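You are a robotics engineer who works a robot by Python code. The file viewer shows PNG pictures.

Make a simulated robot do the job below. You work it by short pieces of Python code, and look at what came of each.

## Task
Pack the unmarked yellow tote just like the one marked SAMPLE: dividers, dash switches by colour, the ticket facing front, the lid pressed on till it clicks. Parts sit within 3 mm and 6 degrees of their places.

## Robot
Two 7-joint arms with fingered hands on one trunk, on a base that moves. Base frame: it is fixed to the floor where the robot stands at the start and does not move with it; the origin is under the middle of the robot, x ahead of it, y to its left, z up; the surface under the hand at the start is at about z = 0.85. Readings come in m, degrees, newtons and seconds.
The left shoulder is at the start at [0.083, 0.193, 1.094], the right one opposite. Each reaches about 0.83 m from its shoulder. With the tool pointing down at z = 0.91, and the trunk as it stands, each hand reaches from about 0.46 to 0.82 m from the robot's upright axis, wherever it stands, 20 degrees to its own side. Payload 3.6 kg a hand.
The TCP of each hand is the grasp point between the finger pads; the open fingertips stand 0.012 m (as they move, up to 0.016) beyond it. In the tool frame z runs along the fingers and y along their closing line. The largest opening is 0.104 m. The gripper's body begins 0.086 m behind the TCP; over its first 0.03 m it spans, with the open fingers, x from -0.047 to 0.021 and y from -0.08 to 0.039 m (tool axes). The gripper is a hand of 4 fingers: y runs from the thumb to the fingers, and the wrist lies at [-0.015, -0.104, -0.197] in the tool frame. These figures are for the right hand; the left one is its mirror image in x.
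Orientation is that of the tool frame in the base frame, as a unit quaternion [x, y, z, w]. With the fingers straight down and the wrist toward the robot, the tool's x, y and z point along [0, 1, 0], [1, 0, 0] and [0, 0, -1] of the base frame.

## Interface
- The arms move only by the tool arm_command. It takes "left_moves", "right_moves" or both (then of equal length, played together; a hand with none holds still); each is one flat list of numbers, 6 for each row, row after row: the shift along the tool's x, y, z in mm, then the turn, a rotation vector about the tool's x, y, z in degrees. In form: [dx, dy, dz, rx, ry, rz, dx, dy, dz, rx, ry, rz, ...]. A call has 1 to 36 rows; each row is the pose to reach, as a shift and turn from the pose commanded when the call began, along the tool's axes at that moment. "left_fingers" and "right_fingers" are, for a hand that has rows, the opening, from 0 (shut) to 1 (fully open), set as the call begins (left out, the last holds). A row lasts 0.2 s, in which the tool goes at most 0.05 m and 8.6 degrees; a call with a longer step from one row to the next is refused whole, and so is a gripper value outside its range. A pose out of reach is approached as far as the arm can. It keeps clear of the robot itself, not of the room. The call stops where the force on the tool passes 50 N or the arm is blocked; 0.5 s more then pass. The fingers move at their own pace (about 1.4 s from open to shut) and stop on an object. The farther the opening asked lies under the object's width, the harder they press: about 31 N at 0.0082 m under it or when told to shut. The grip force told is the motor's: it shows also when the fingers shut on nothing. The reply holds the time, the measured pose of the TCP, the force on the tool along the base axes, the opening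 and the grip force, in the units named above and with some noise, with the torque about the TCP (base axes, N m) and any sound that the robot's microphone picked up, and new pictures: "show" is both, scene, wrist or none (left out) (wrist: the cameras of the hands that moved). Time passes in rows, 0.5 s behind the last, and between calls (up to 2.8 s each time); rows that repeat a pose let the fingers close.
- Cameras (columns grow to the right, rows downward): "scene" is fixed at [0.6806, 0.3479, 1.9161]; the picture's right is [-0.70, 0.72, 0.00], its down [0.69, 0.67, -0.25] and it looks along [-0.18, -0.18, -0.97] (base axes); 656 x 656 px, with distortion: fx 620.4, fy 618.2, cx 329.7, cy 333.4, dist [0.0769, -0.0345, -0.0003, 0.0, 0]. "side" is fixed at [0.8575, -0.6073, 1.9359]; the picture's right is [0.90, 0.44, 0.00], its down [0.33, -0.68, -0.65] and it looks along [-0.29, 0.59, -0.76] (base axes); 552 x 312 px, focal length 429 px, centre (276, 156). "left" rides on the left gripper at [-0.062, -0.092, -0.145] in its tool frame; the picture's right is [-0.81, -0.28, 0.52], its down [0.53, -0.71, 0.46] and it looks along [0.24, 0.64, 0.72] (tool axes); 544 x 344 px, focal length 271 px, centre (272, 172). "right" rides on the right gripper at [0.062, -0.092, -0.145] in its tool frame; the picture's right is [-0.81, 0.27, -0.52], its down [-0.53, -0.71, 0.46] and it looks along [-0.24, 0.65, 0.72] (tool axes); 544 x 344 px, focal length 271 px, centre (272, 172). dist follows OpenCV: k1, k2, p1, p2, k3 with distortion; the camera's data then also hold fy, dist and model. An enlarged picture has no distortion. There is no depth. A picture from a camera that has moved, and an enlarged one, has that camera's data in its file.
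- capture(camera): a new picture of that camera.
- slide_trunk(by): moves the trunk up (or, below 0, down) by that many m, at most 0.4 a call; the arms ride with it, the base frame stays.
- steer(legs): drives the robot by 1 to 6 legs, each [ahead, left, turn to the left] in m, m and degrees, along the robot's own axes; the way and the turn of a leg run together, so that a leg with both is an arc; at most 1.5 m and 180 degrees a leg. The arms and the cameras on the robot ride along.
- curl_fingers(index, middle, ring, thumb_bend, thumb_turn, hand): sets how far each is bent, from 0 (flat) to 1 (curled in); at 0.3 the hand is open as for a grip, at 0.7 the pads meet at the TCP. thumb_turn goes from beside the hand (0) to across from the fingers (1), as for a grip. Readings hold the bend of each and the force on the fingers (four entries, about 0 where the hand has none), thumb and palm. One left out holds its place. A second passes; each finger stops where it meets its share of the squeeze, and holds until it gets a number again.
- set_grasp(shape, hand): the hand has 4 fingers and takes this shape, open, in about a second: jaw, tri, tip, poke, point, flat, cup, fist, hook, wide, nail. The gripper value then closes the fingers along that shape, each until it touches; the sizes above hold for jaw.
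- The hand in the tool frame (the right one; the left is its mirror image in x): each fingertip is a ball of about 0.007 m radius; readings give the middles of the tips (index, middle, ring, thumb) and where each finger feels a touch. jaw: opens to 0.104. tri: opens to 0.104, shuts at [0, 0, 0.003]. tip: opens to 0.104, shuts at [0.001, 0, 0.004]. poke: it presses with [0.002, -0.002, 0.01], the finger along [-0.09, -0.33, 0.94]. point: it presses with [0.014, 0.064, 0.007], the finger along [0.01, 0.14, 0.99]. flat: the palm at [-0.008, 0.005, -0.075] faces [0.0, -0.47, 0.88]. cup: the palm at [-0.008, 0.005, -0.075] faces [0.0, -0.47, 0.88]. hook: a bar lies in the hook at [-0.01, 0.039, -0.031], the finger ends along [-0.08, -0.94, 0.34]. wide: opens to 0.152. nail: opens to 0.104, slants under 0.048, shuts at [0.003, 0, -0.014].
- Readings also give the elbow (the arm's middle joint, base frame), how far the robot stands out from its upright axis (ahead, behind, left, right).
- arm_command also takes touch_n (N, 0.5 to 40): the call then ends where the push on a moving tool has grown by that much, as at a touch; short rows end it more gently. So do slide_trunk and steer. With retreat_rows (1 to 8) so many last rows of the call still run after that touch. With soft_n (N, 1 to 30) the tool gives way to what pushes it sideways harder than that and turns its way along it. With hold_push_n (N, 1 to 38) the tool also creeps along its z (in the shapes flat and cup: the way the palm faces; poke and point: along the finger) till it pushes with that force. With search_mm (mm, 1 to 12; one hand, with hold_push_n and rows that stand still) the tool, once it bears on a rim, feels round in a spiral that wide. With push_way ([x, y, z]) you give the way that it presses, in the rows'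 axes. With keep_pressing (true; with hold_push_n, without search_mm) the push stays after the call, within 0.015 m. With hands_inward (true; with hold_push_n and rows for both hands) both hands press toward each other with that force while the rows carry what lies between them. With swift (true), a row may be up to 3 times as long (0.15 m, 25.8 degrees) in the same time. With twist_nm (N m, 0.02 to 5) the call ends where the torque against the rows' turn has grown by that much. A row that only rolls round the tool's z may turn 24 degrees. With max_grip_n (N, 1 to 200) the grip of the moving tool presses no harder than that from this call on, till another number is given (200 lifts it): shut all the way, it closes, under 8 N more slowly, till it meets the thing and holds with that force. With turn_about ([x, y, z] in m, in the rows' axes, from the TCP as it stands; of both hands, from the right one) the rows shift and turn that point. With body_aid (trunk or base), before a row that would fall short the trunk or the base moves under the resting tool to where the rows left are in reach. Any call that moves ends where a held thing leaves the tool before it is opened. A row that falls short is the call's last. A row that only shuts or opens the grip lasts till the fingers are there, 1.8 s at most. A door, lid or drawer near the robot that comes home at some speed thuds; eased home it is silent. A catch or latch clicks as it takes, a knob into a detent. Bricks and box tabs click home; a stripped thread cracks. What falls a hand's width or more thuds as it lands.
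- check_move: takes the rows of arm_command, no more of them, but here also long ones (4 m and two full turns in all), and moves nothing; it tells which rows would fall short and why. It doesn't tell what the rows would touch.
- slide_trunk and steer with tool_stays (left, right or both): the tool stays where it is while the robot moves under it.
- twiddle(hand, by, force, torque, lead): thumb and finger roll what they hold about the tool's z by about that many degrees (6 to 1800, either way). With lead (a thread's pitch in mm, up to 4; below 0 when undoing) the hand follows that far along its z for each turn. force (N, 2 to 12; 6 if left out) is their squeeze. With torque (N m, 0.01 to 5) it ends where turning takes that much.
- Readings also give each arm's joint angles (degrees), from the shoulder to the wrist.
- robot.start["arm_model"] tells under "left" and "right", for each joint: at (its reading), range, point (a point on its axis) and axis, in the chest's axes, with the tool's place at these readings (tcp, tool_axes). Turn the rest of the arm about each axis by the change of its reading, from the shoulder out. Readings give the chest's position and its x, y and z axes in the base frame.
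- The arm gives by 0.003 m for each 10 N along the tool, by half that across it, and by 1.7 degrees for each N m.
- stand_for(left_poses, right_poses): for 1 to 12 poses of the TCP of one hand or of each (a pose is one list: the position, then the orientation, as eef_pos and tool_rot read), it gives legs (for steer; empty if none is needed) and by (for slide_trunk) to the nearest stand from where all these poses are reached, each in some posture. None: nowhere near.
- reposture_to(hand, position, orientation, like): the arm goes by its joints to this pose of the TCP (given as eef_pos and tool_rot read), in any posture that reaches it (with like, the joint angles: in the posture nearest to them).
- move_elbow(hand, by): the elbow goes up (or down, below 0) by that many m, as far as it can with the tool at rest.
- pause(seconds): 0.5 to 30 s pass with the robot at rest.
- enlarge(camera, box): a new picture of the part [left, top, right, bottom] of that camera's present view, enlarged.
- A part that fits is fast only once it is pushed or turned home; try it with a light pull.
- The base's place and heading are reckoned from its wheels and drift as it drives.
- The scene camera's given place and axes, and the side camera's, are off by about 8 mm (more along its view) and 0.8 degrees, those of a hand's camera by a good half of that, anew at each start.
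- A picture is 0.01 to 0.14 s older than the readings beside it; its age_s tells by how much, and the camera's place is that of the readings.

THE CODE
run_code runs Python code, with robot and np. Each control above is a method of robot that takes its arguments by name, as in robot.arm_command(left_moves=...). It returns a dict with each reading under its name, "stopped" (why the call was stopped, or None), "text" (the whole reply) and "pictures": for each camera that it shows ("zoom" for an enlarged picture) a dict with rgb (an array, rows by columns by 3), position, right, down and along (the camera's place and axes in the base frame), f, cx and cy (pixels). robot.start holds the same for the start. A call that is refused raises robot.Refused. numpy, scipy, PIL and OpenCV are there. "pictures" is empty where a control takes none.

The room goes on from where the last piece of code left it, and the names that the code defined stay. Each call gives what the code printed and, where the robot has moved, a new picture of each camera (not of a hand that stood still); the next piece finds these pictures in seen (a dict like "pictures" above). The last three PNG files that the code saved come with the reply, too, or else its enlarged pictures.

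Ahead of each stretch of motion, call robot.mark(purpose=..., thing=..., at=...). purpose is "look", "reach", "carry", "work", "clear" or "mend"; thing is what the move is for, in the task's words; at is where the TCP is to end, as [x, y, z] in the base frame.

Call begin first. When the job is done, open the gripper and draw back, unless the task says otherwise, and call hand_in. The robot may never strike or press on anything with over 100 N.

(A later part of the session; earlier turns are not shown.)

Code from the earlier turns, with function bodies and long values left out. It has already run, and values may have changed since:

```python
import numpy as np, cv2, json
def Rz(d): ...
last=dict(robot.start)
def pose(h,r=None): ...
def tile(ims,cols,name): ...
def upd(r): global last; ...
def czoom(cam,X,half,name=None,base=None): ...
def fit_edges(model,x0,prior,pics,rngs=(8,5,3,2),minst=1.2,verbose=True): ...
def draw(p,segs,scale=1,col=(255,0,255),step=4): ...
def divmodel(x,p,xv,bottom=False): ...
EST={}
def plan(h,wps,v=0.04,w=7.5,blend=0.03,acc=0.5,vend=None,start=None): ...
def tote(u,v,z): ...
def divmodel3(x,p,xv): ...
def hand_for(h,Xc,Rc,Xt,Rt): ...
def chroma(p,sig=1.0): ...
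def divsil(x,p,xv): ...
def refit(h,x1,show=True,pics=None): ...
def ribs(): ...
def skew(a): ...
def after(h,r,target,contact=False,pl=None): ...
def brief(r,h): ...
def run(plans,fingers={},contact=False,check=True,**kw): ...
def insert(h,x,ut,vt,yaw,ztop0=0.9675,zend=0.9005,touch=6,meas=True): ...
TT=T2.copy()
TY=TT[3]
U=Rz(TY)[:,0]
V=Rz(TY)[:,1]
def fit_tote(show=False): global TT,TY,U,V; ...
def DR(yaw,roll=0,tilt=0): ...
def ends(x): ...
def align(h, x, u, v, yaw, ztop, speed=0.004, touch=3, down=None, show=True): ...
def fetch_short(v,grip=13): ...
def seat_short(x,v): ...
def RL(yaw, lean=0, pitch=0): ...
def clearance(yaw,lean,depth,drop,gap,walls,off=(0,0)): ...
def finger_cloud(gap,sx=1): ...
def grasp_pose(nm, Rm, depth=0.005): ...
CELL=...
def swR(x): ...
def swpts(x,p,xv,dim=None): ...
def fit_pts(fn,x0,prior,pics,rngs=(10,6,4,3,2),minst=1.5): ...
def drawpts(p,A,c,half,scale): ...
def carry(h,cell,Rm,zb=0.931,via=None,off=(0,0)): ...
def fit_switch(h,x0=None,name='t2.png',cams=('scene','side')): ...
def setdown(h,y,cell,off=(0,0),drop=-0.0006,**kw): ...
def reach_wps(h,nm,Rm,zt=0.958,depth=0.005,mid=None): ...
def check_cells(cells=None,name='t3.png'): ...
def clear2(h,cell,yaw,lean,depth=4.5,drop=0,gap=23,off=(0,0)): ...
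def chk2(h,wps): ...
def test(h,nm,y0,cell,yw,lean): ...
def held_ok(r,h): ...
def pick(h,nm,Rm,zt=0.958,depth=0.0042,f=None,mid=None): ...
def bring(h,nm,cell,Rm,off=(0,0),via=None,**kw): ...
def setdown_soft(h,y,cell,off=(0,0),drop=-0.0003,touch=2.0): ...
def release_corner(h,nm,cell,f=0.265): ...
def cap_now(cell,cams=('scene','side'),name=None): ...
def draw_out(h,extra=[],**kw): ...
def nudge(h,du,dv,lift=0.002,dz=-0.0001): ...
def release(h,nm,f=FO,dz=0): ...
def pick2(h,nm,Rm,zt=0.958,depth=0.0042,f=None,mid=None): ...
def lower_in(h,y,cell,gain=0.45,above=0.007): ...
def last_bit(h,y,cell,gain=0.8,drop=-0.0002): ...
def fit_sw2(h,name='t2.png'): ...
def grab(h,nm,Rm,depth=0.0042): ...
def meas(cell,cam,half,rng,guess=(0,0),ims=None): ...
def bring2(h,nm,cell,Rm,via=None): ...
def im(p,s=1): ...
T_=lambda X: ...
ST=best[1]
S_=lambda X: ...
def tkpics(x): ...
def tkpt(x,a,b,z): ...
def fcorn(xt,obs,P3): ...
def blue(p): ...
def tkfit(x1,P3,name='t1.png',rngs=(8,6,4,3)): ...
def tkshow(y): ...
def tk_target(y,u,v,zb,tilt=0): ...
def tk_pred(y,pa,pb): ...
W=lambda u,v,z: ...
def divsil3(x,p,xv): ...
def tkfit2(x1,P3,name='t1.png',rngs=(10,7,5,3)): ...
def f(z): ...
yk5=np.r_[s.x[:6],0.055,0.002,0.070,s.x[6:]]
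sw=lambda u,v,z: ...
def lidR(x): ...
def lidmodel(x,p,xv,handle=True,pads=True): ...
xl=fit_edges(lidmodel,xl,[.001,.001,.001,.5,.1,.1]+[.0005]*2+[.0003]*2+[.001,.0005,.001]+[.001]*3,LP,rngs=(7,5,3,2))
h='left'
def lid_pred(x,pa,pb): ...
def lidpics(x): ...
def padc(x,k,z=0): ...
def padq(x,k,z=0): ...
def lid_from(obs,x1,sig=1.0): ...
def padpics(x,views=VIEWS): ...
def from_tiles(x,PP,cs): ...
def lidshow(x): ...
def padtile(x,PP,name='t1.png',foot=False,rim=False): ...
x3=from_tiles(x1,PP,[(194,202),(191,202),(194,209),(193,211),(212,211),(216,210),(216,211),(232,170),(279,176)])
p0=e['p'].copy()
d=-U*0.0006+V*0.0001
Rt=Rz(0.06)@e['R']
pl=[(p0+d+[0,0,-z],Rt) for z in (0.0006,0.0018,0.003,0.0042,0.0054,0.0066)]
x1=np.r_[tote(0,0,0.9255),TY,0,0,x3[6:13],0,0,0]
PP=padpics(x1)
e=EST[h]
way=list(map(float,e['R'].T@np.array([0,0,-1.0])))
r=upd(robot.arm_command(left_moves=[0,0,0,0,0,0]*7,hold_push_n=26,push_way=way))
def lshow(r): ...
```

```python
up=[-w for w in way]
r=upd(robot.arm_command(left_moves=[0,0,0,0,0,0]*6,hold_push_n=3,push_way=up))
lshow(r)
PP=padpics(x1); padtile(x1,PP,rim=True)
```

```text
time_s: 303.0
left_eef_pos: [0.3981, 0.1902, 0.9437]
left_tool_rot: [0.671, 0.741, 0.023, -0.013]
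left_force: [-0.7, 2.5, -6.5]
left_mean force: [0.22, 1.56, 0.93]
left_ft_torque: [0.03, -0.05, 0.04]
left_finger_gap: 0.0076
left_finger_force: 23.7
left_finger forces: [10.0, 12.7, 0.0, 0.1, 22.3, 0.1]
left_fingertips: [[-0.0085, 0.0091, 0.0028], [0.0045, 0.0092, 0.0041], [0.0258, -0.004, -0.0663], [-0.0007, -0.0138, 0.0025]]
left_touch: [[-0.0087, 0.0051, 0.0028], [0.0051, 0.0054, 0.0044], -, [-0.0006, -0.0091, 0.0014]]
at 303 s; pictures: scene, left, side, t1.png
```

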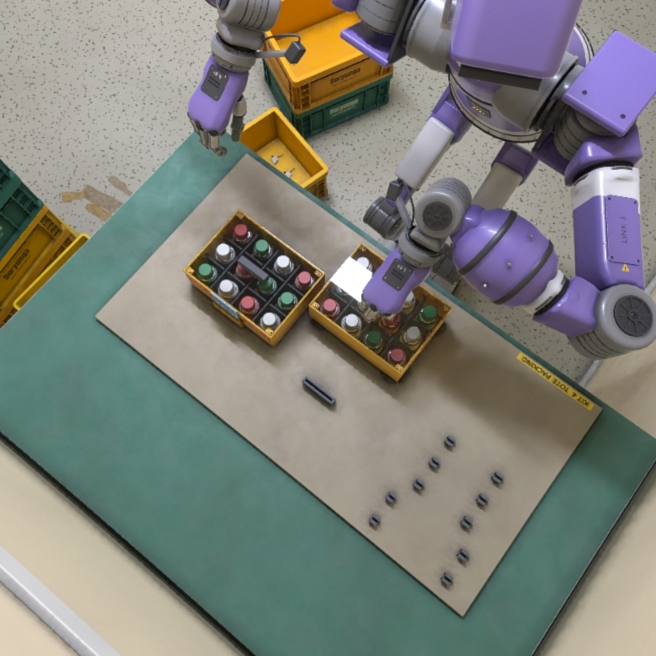

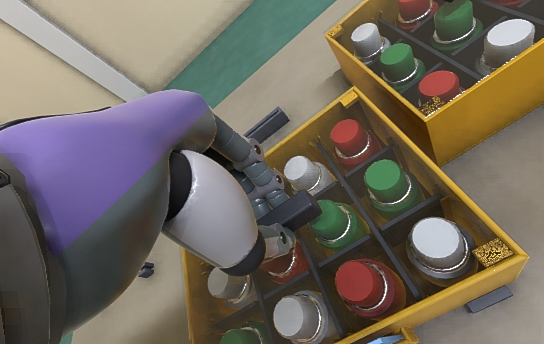

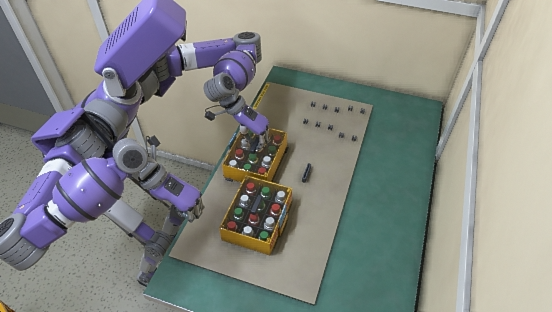

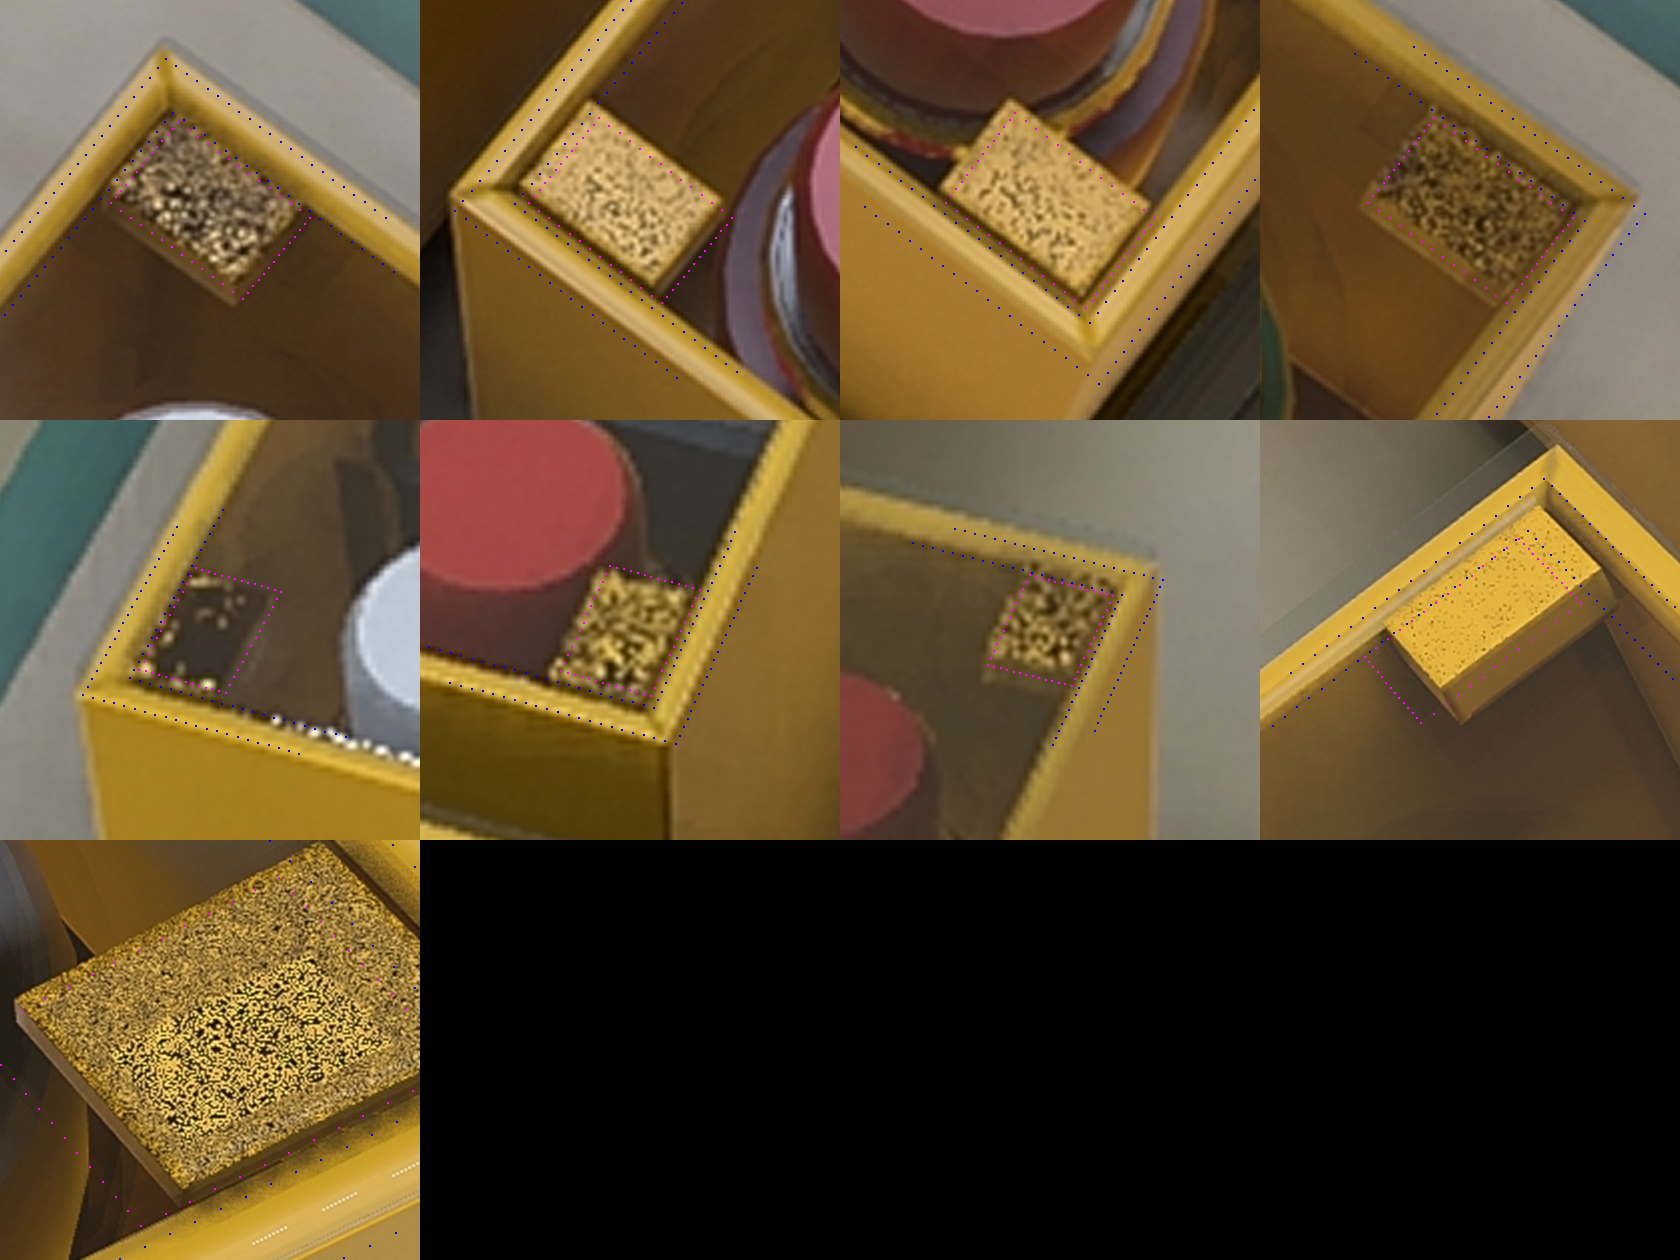

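```python
e=EST[h]; p0=e['p'].copy()
r=run({h:[(p0+[0,0,-z],e['R']) for z in (0.0008,0.0017,0.0026,0.0034,0.0034)]},contact=True,check=False)
lshow(r)
PP=padpics(x1); padtile(x1,PP,rim=True)
```

```text
left t 304.1 stop:  | pos [0.3991 0.1897 0.9411] d [1.  0.1 3.6] [ 0.   -0.   -0.16] | F [-0.5, -0.5, -4.5] gap 0.0081 grip 24.3 [8.8, 13.9, 0.1, 0.0, 22.9, 0.1] [[-0.0071, 0.0052, 0.0031], [0.005, 0.0046, 0.0037], None, [-0.0009, -0.0093, 0.0013]]
time_s: 304.1
left_eef_pos: [0.3991, 0.1897, 0.9411]
left_tool_rot: [0.672, 0.74, 0.023, -0.012]
left_force: [-0.5, -0.5, -4.5]
left_ft_torque: [0.01, -0.03, 0.01]
left_finger_gap: 0.0081
left_finger_force: 24.3
left_finger forces: [8.8, 13.9, 0.1, 0.0, 22.9, 0.1]
left_fingertips: [[-0.0079, 0.0094, 0.003], [0.0059, 0.0092, 0.0041], [0.0258, -0.004, -0.0663], [-0.0007, -0.0138, 0.0025]]
left_touch: [[-0.0071, 0.0052, 0.0031], [0.005, 0.0046, 0.0037], -, [-0.0009, -0.0093, 0.0013]]
at 304 s; pictures: scene, side, t1.png
```

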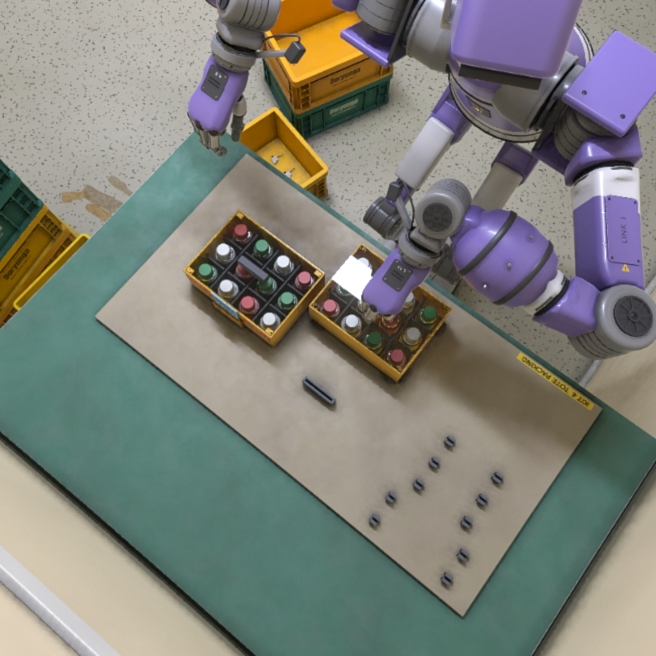

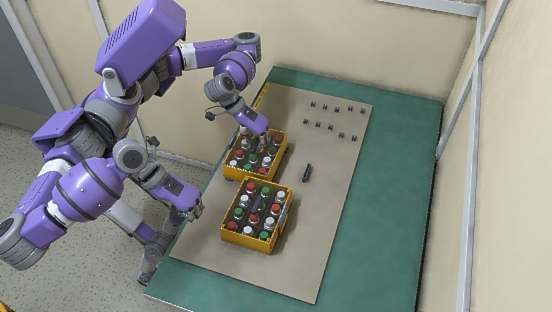

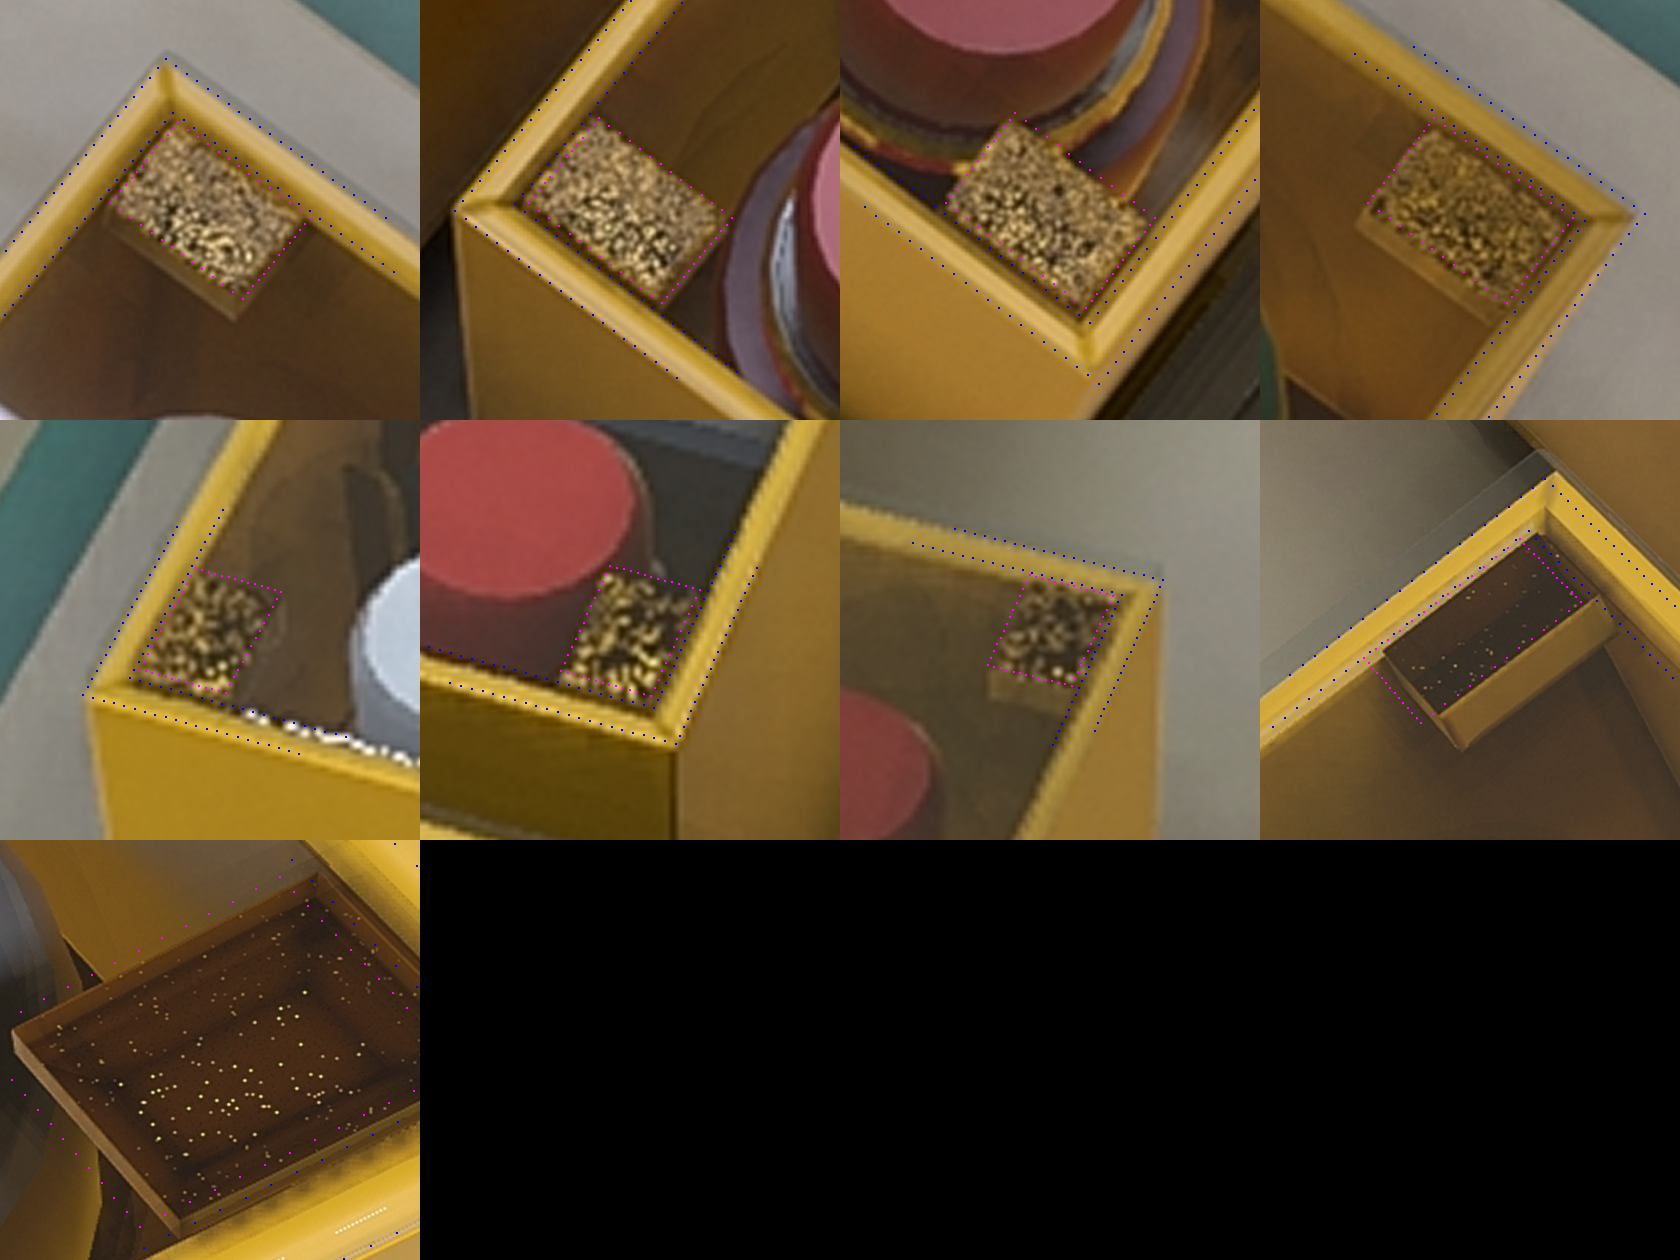

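```python
parkL=np.array([0.37,0.42,1.04])
robot.mark(purpose='clear',thing='lid',at=list(parkL))
e=EST[h]; p0=e['p'].copy()
r=run({h:[(p0+[0,0,-z],e['R']) for z in (0.0007,0.0012,0.0012)]},{h:0.38},contact=True,check=False)
assert max(r['left_finger forces'])<1.0
pm,Rm_=pose(h,r); EST[h]['p']=pm.copy(); p0=pm.copy()
pl=[(p0+[0,0,d],e['R']) for d in (0.004,0.014)]
pl+=plan(h,[(p0+[0,0.005,0.07],None,0.035),(parkL,RL(0))],v=0.04,w=8,acc=0.4,start=pl[-1])
r=run({h:pl}); print([l for l in r['text'].split('\n') if 'heard' in l])
```

```text
left t 306.2 stop:  | pos [0.397  0.1892 0.941 ] d [-1.1 -0.4  4.7] [ 0.08  0.08 -0.08] | F [0.3, -0.4, -0.7] gap 0.0407 grip 0.1 [0.1, 0.0, 0.0, 0.1, 0.1, 0.0] 
left t 308.9 stop:  | pos [0.3711 0.4181 1.0397] d [ 0.8 -1.3 -0.3] [ 0.14 -0.15 -0.  ] | F [0.1, -0.1, 0.5] gap 0.0411 grip 0.0 [0.0, 0.1, 0.0, 0.0, 0.0, 0.1] 
[]
at 309 s; pictures: scene, left, side
```

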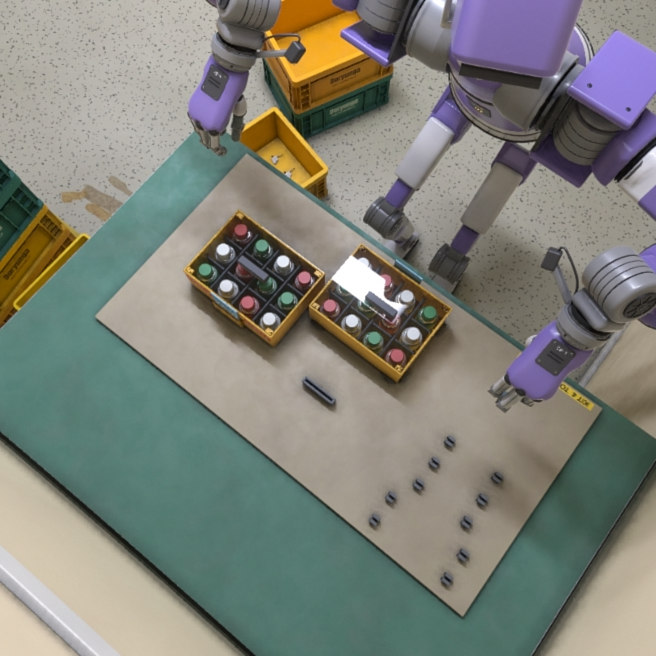

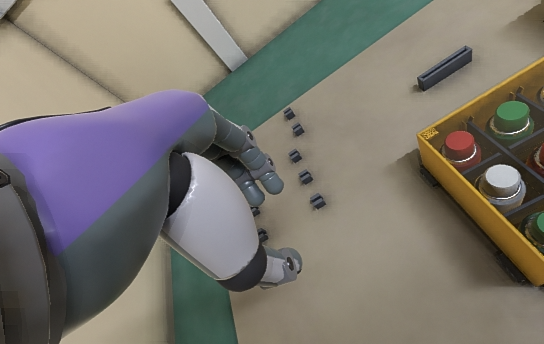

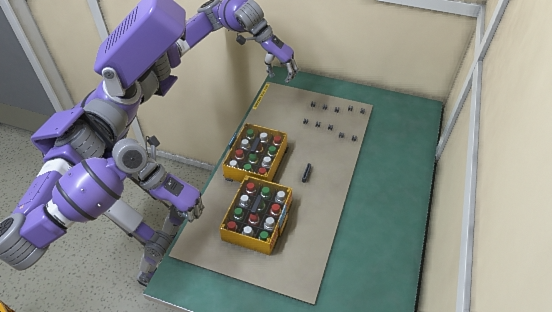

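```python
fit_tote(); check_cells(sorted(CELL),name='t3.png')
def handle_fit(T):
    x0=np.r_[T[:2],0.925,T[3],0,0,xl[6:13],0,0,0]; X=x0[:3]+[0,0,0.012]
    ps=[czoom('scene',X,55)[1],czoom('side',X,46)[1]]
    x=fit_edges(lambda x,p,xv:lidmodel(x,p,xv,pads=False),x0,[.002,.002,.002,1,.01,.01]+[1e-6]*10,ps,rngs=(5,4,3,2),verbose=False)
    return (Rz(-T[3])@(x[:3]-np.r_[T[:2],0])*1000).round(1),round(x[3]-T[3],2)
print('lid work',handle_fit(TT),'sample',handle_fit(ST))
PT_=[czoom('scene',tote(-0.078,0,0.93),30)[1],czoom('side',tote(-0.078,0,0.93),24)[1]]
x0=yk5[:9].copy(); x0[8]=0.018
yk6=fit_edges(divmodel,x0,[.002,.002,.002,2,1,1,.0001,.0001,.00001],PT_,rngs=(6,4,3,2)); print('ticket top',T_(yk6[:3]),'yaw',round(yk6[3]-TY,2),yk6[4:6])
tile([draw(p,divmodel(yk6,p,yk6),1) for p in PT_],2,'t2.png')
im(czoom('side',np.array([0.45,0.095,0.915]),72)[1],2.6).save('t1.png')
```

```text
tote moved (u,v) mm [ 0.3 -0.3 -0.1] yaw -0.03 score 420 [0.3972 0.1911 0.925  6.9593]
A r1 | scene d(u,v)=(1.2,-0.3) r1.00 sc1.7 | side d(u,v)=(1.3,-0.1) r1.01 sc2.4
B r2 | scene d(u,v)=(-5.7,-3.1) r0.97 sc1.0 | side d(u,v)=(0.3,-0.3) r1.02 sc0.2
C r3 | scene d(u,v)=(0.7,1.0) r1.00 sc3.2 | side d(u,v)=(0.6,1.1) r1.01 sc2.7
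D r4 | scene d(u,v)=(0.4,0.1) r1.00 sc3.1 | side d(u,v)=(0.1,0.0) r1.01 sc2.2
E g1 | scene d(u,v)=(0.7,-1.4) r1.00 sc2.7 | side d(u,v)=(0.6,-1.2) r1.00 sc2.2
F g3 | scene d(u,v)=(0.6,-0.5) r0.97 sc0.7 | side d(u,v)=(0.2,-0.5) r1.01 sc2.6
G g2 | scene d(u,v)=(-5.7,0.1) r0.97 sc1.2 | side d(u,v)=(-0.4,-2.3) r1.03 sc1.2
H g4 | scene d(u,v)=(-0.5,-0.6) r1.00 sc3.1 | side d(u,v)=(-0.6,-0.6) r1.01 sc2.4
I w3 | scene d(u,v)=(0.4,-1.3) r0.98 sc1.7 | side d(u,v)=(0.8,-1.2) r1.01 sc3.6
J w1 | scene d(u,v)=(1.6,-1.3) r1.00 sc3.2 | side d(u,v)=(1.6,-1.2) r1.01 sc3.4
K w2 | scene d(u,v)=(0.6,-1.1) r1.00 sc3.2 | side d(u,v)=(0.5,-1.0) r1.01 sc3.2
L w4 | scene d(u,v)=(-0.8,-0.4) r1.00 sc3.3 | side d(u,v)=(-0.8,-0.5) r1.01 sc3.4
lid work (array([ -0.3,  -0.1, 924.9]), np.float64(-0.07)) sample (array([  0.1,   0.2, 925.9]), np.float64(-0.07))
  n 130 / 140 med 0.17;  n 140 / 140 med 0.26;
ticket top [-79.   -0.2 940.5] yaw -0.6 [ 0.607  -2.0052]
at 309 s; pictures: t3.png, t2.png, t1.png
```

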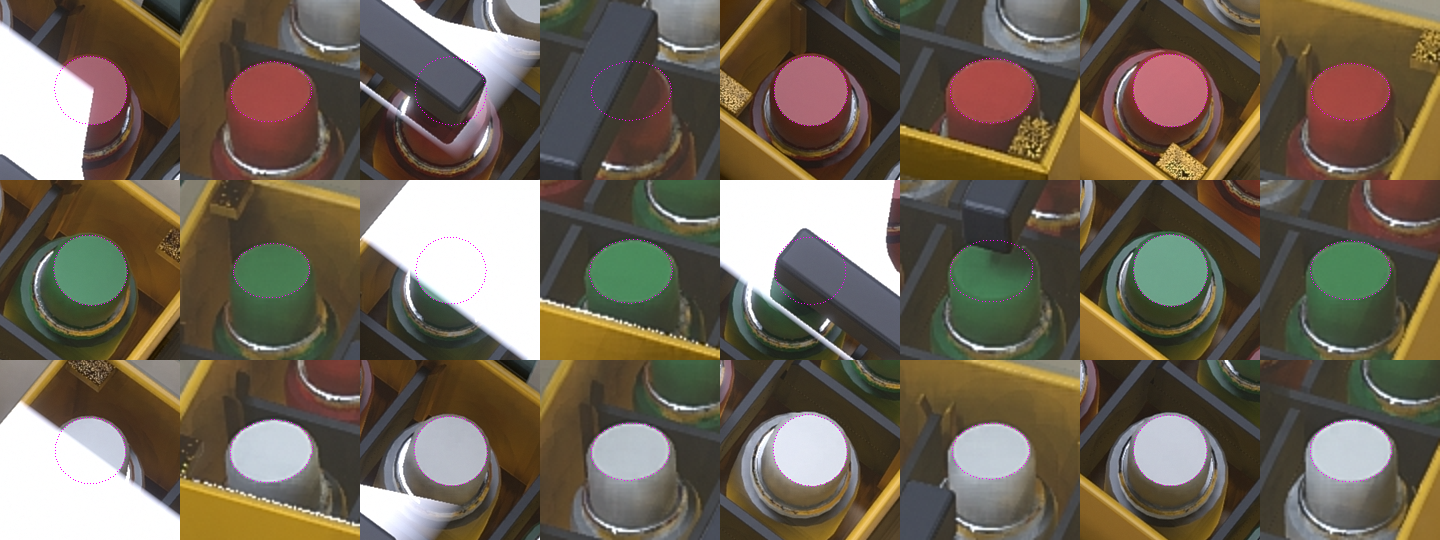

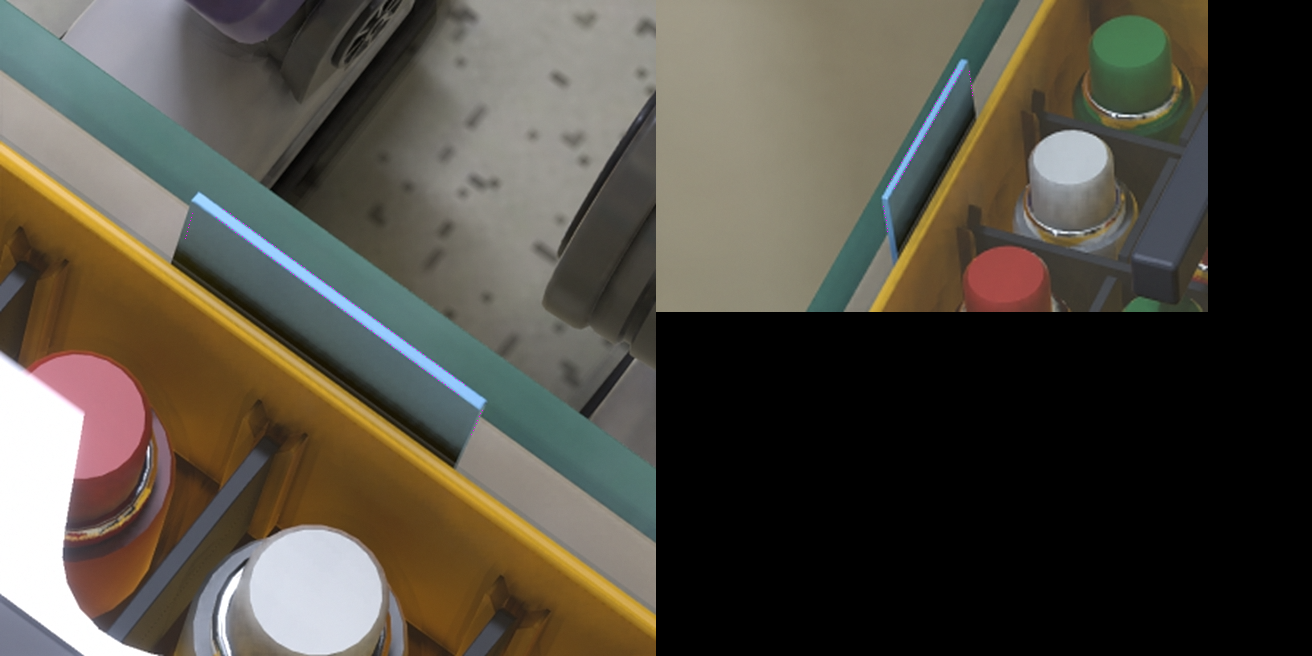

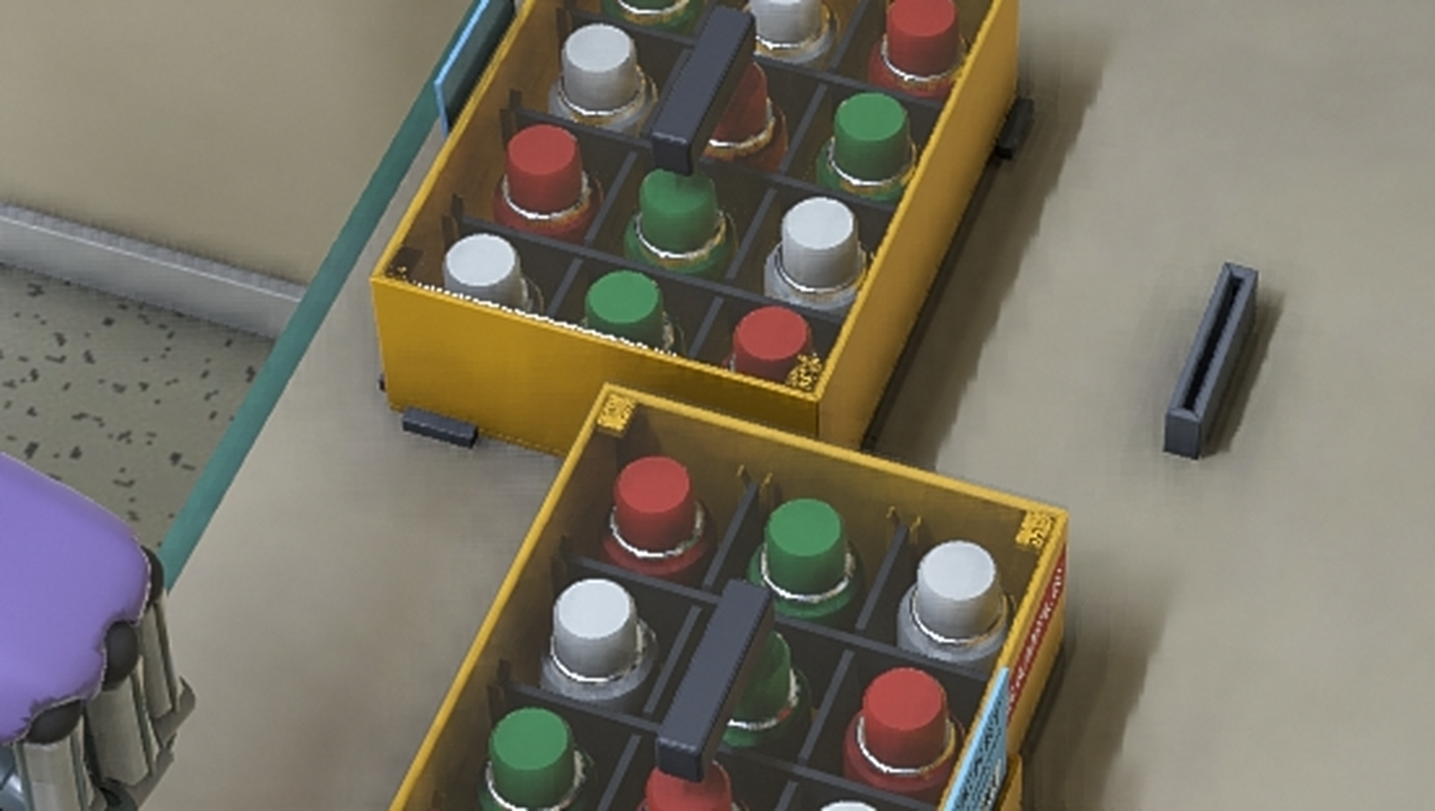

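Request:
hand_in()

```text
Handed in.
```

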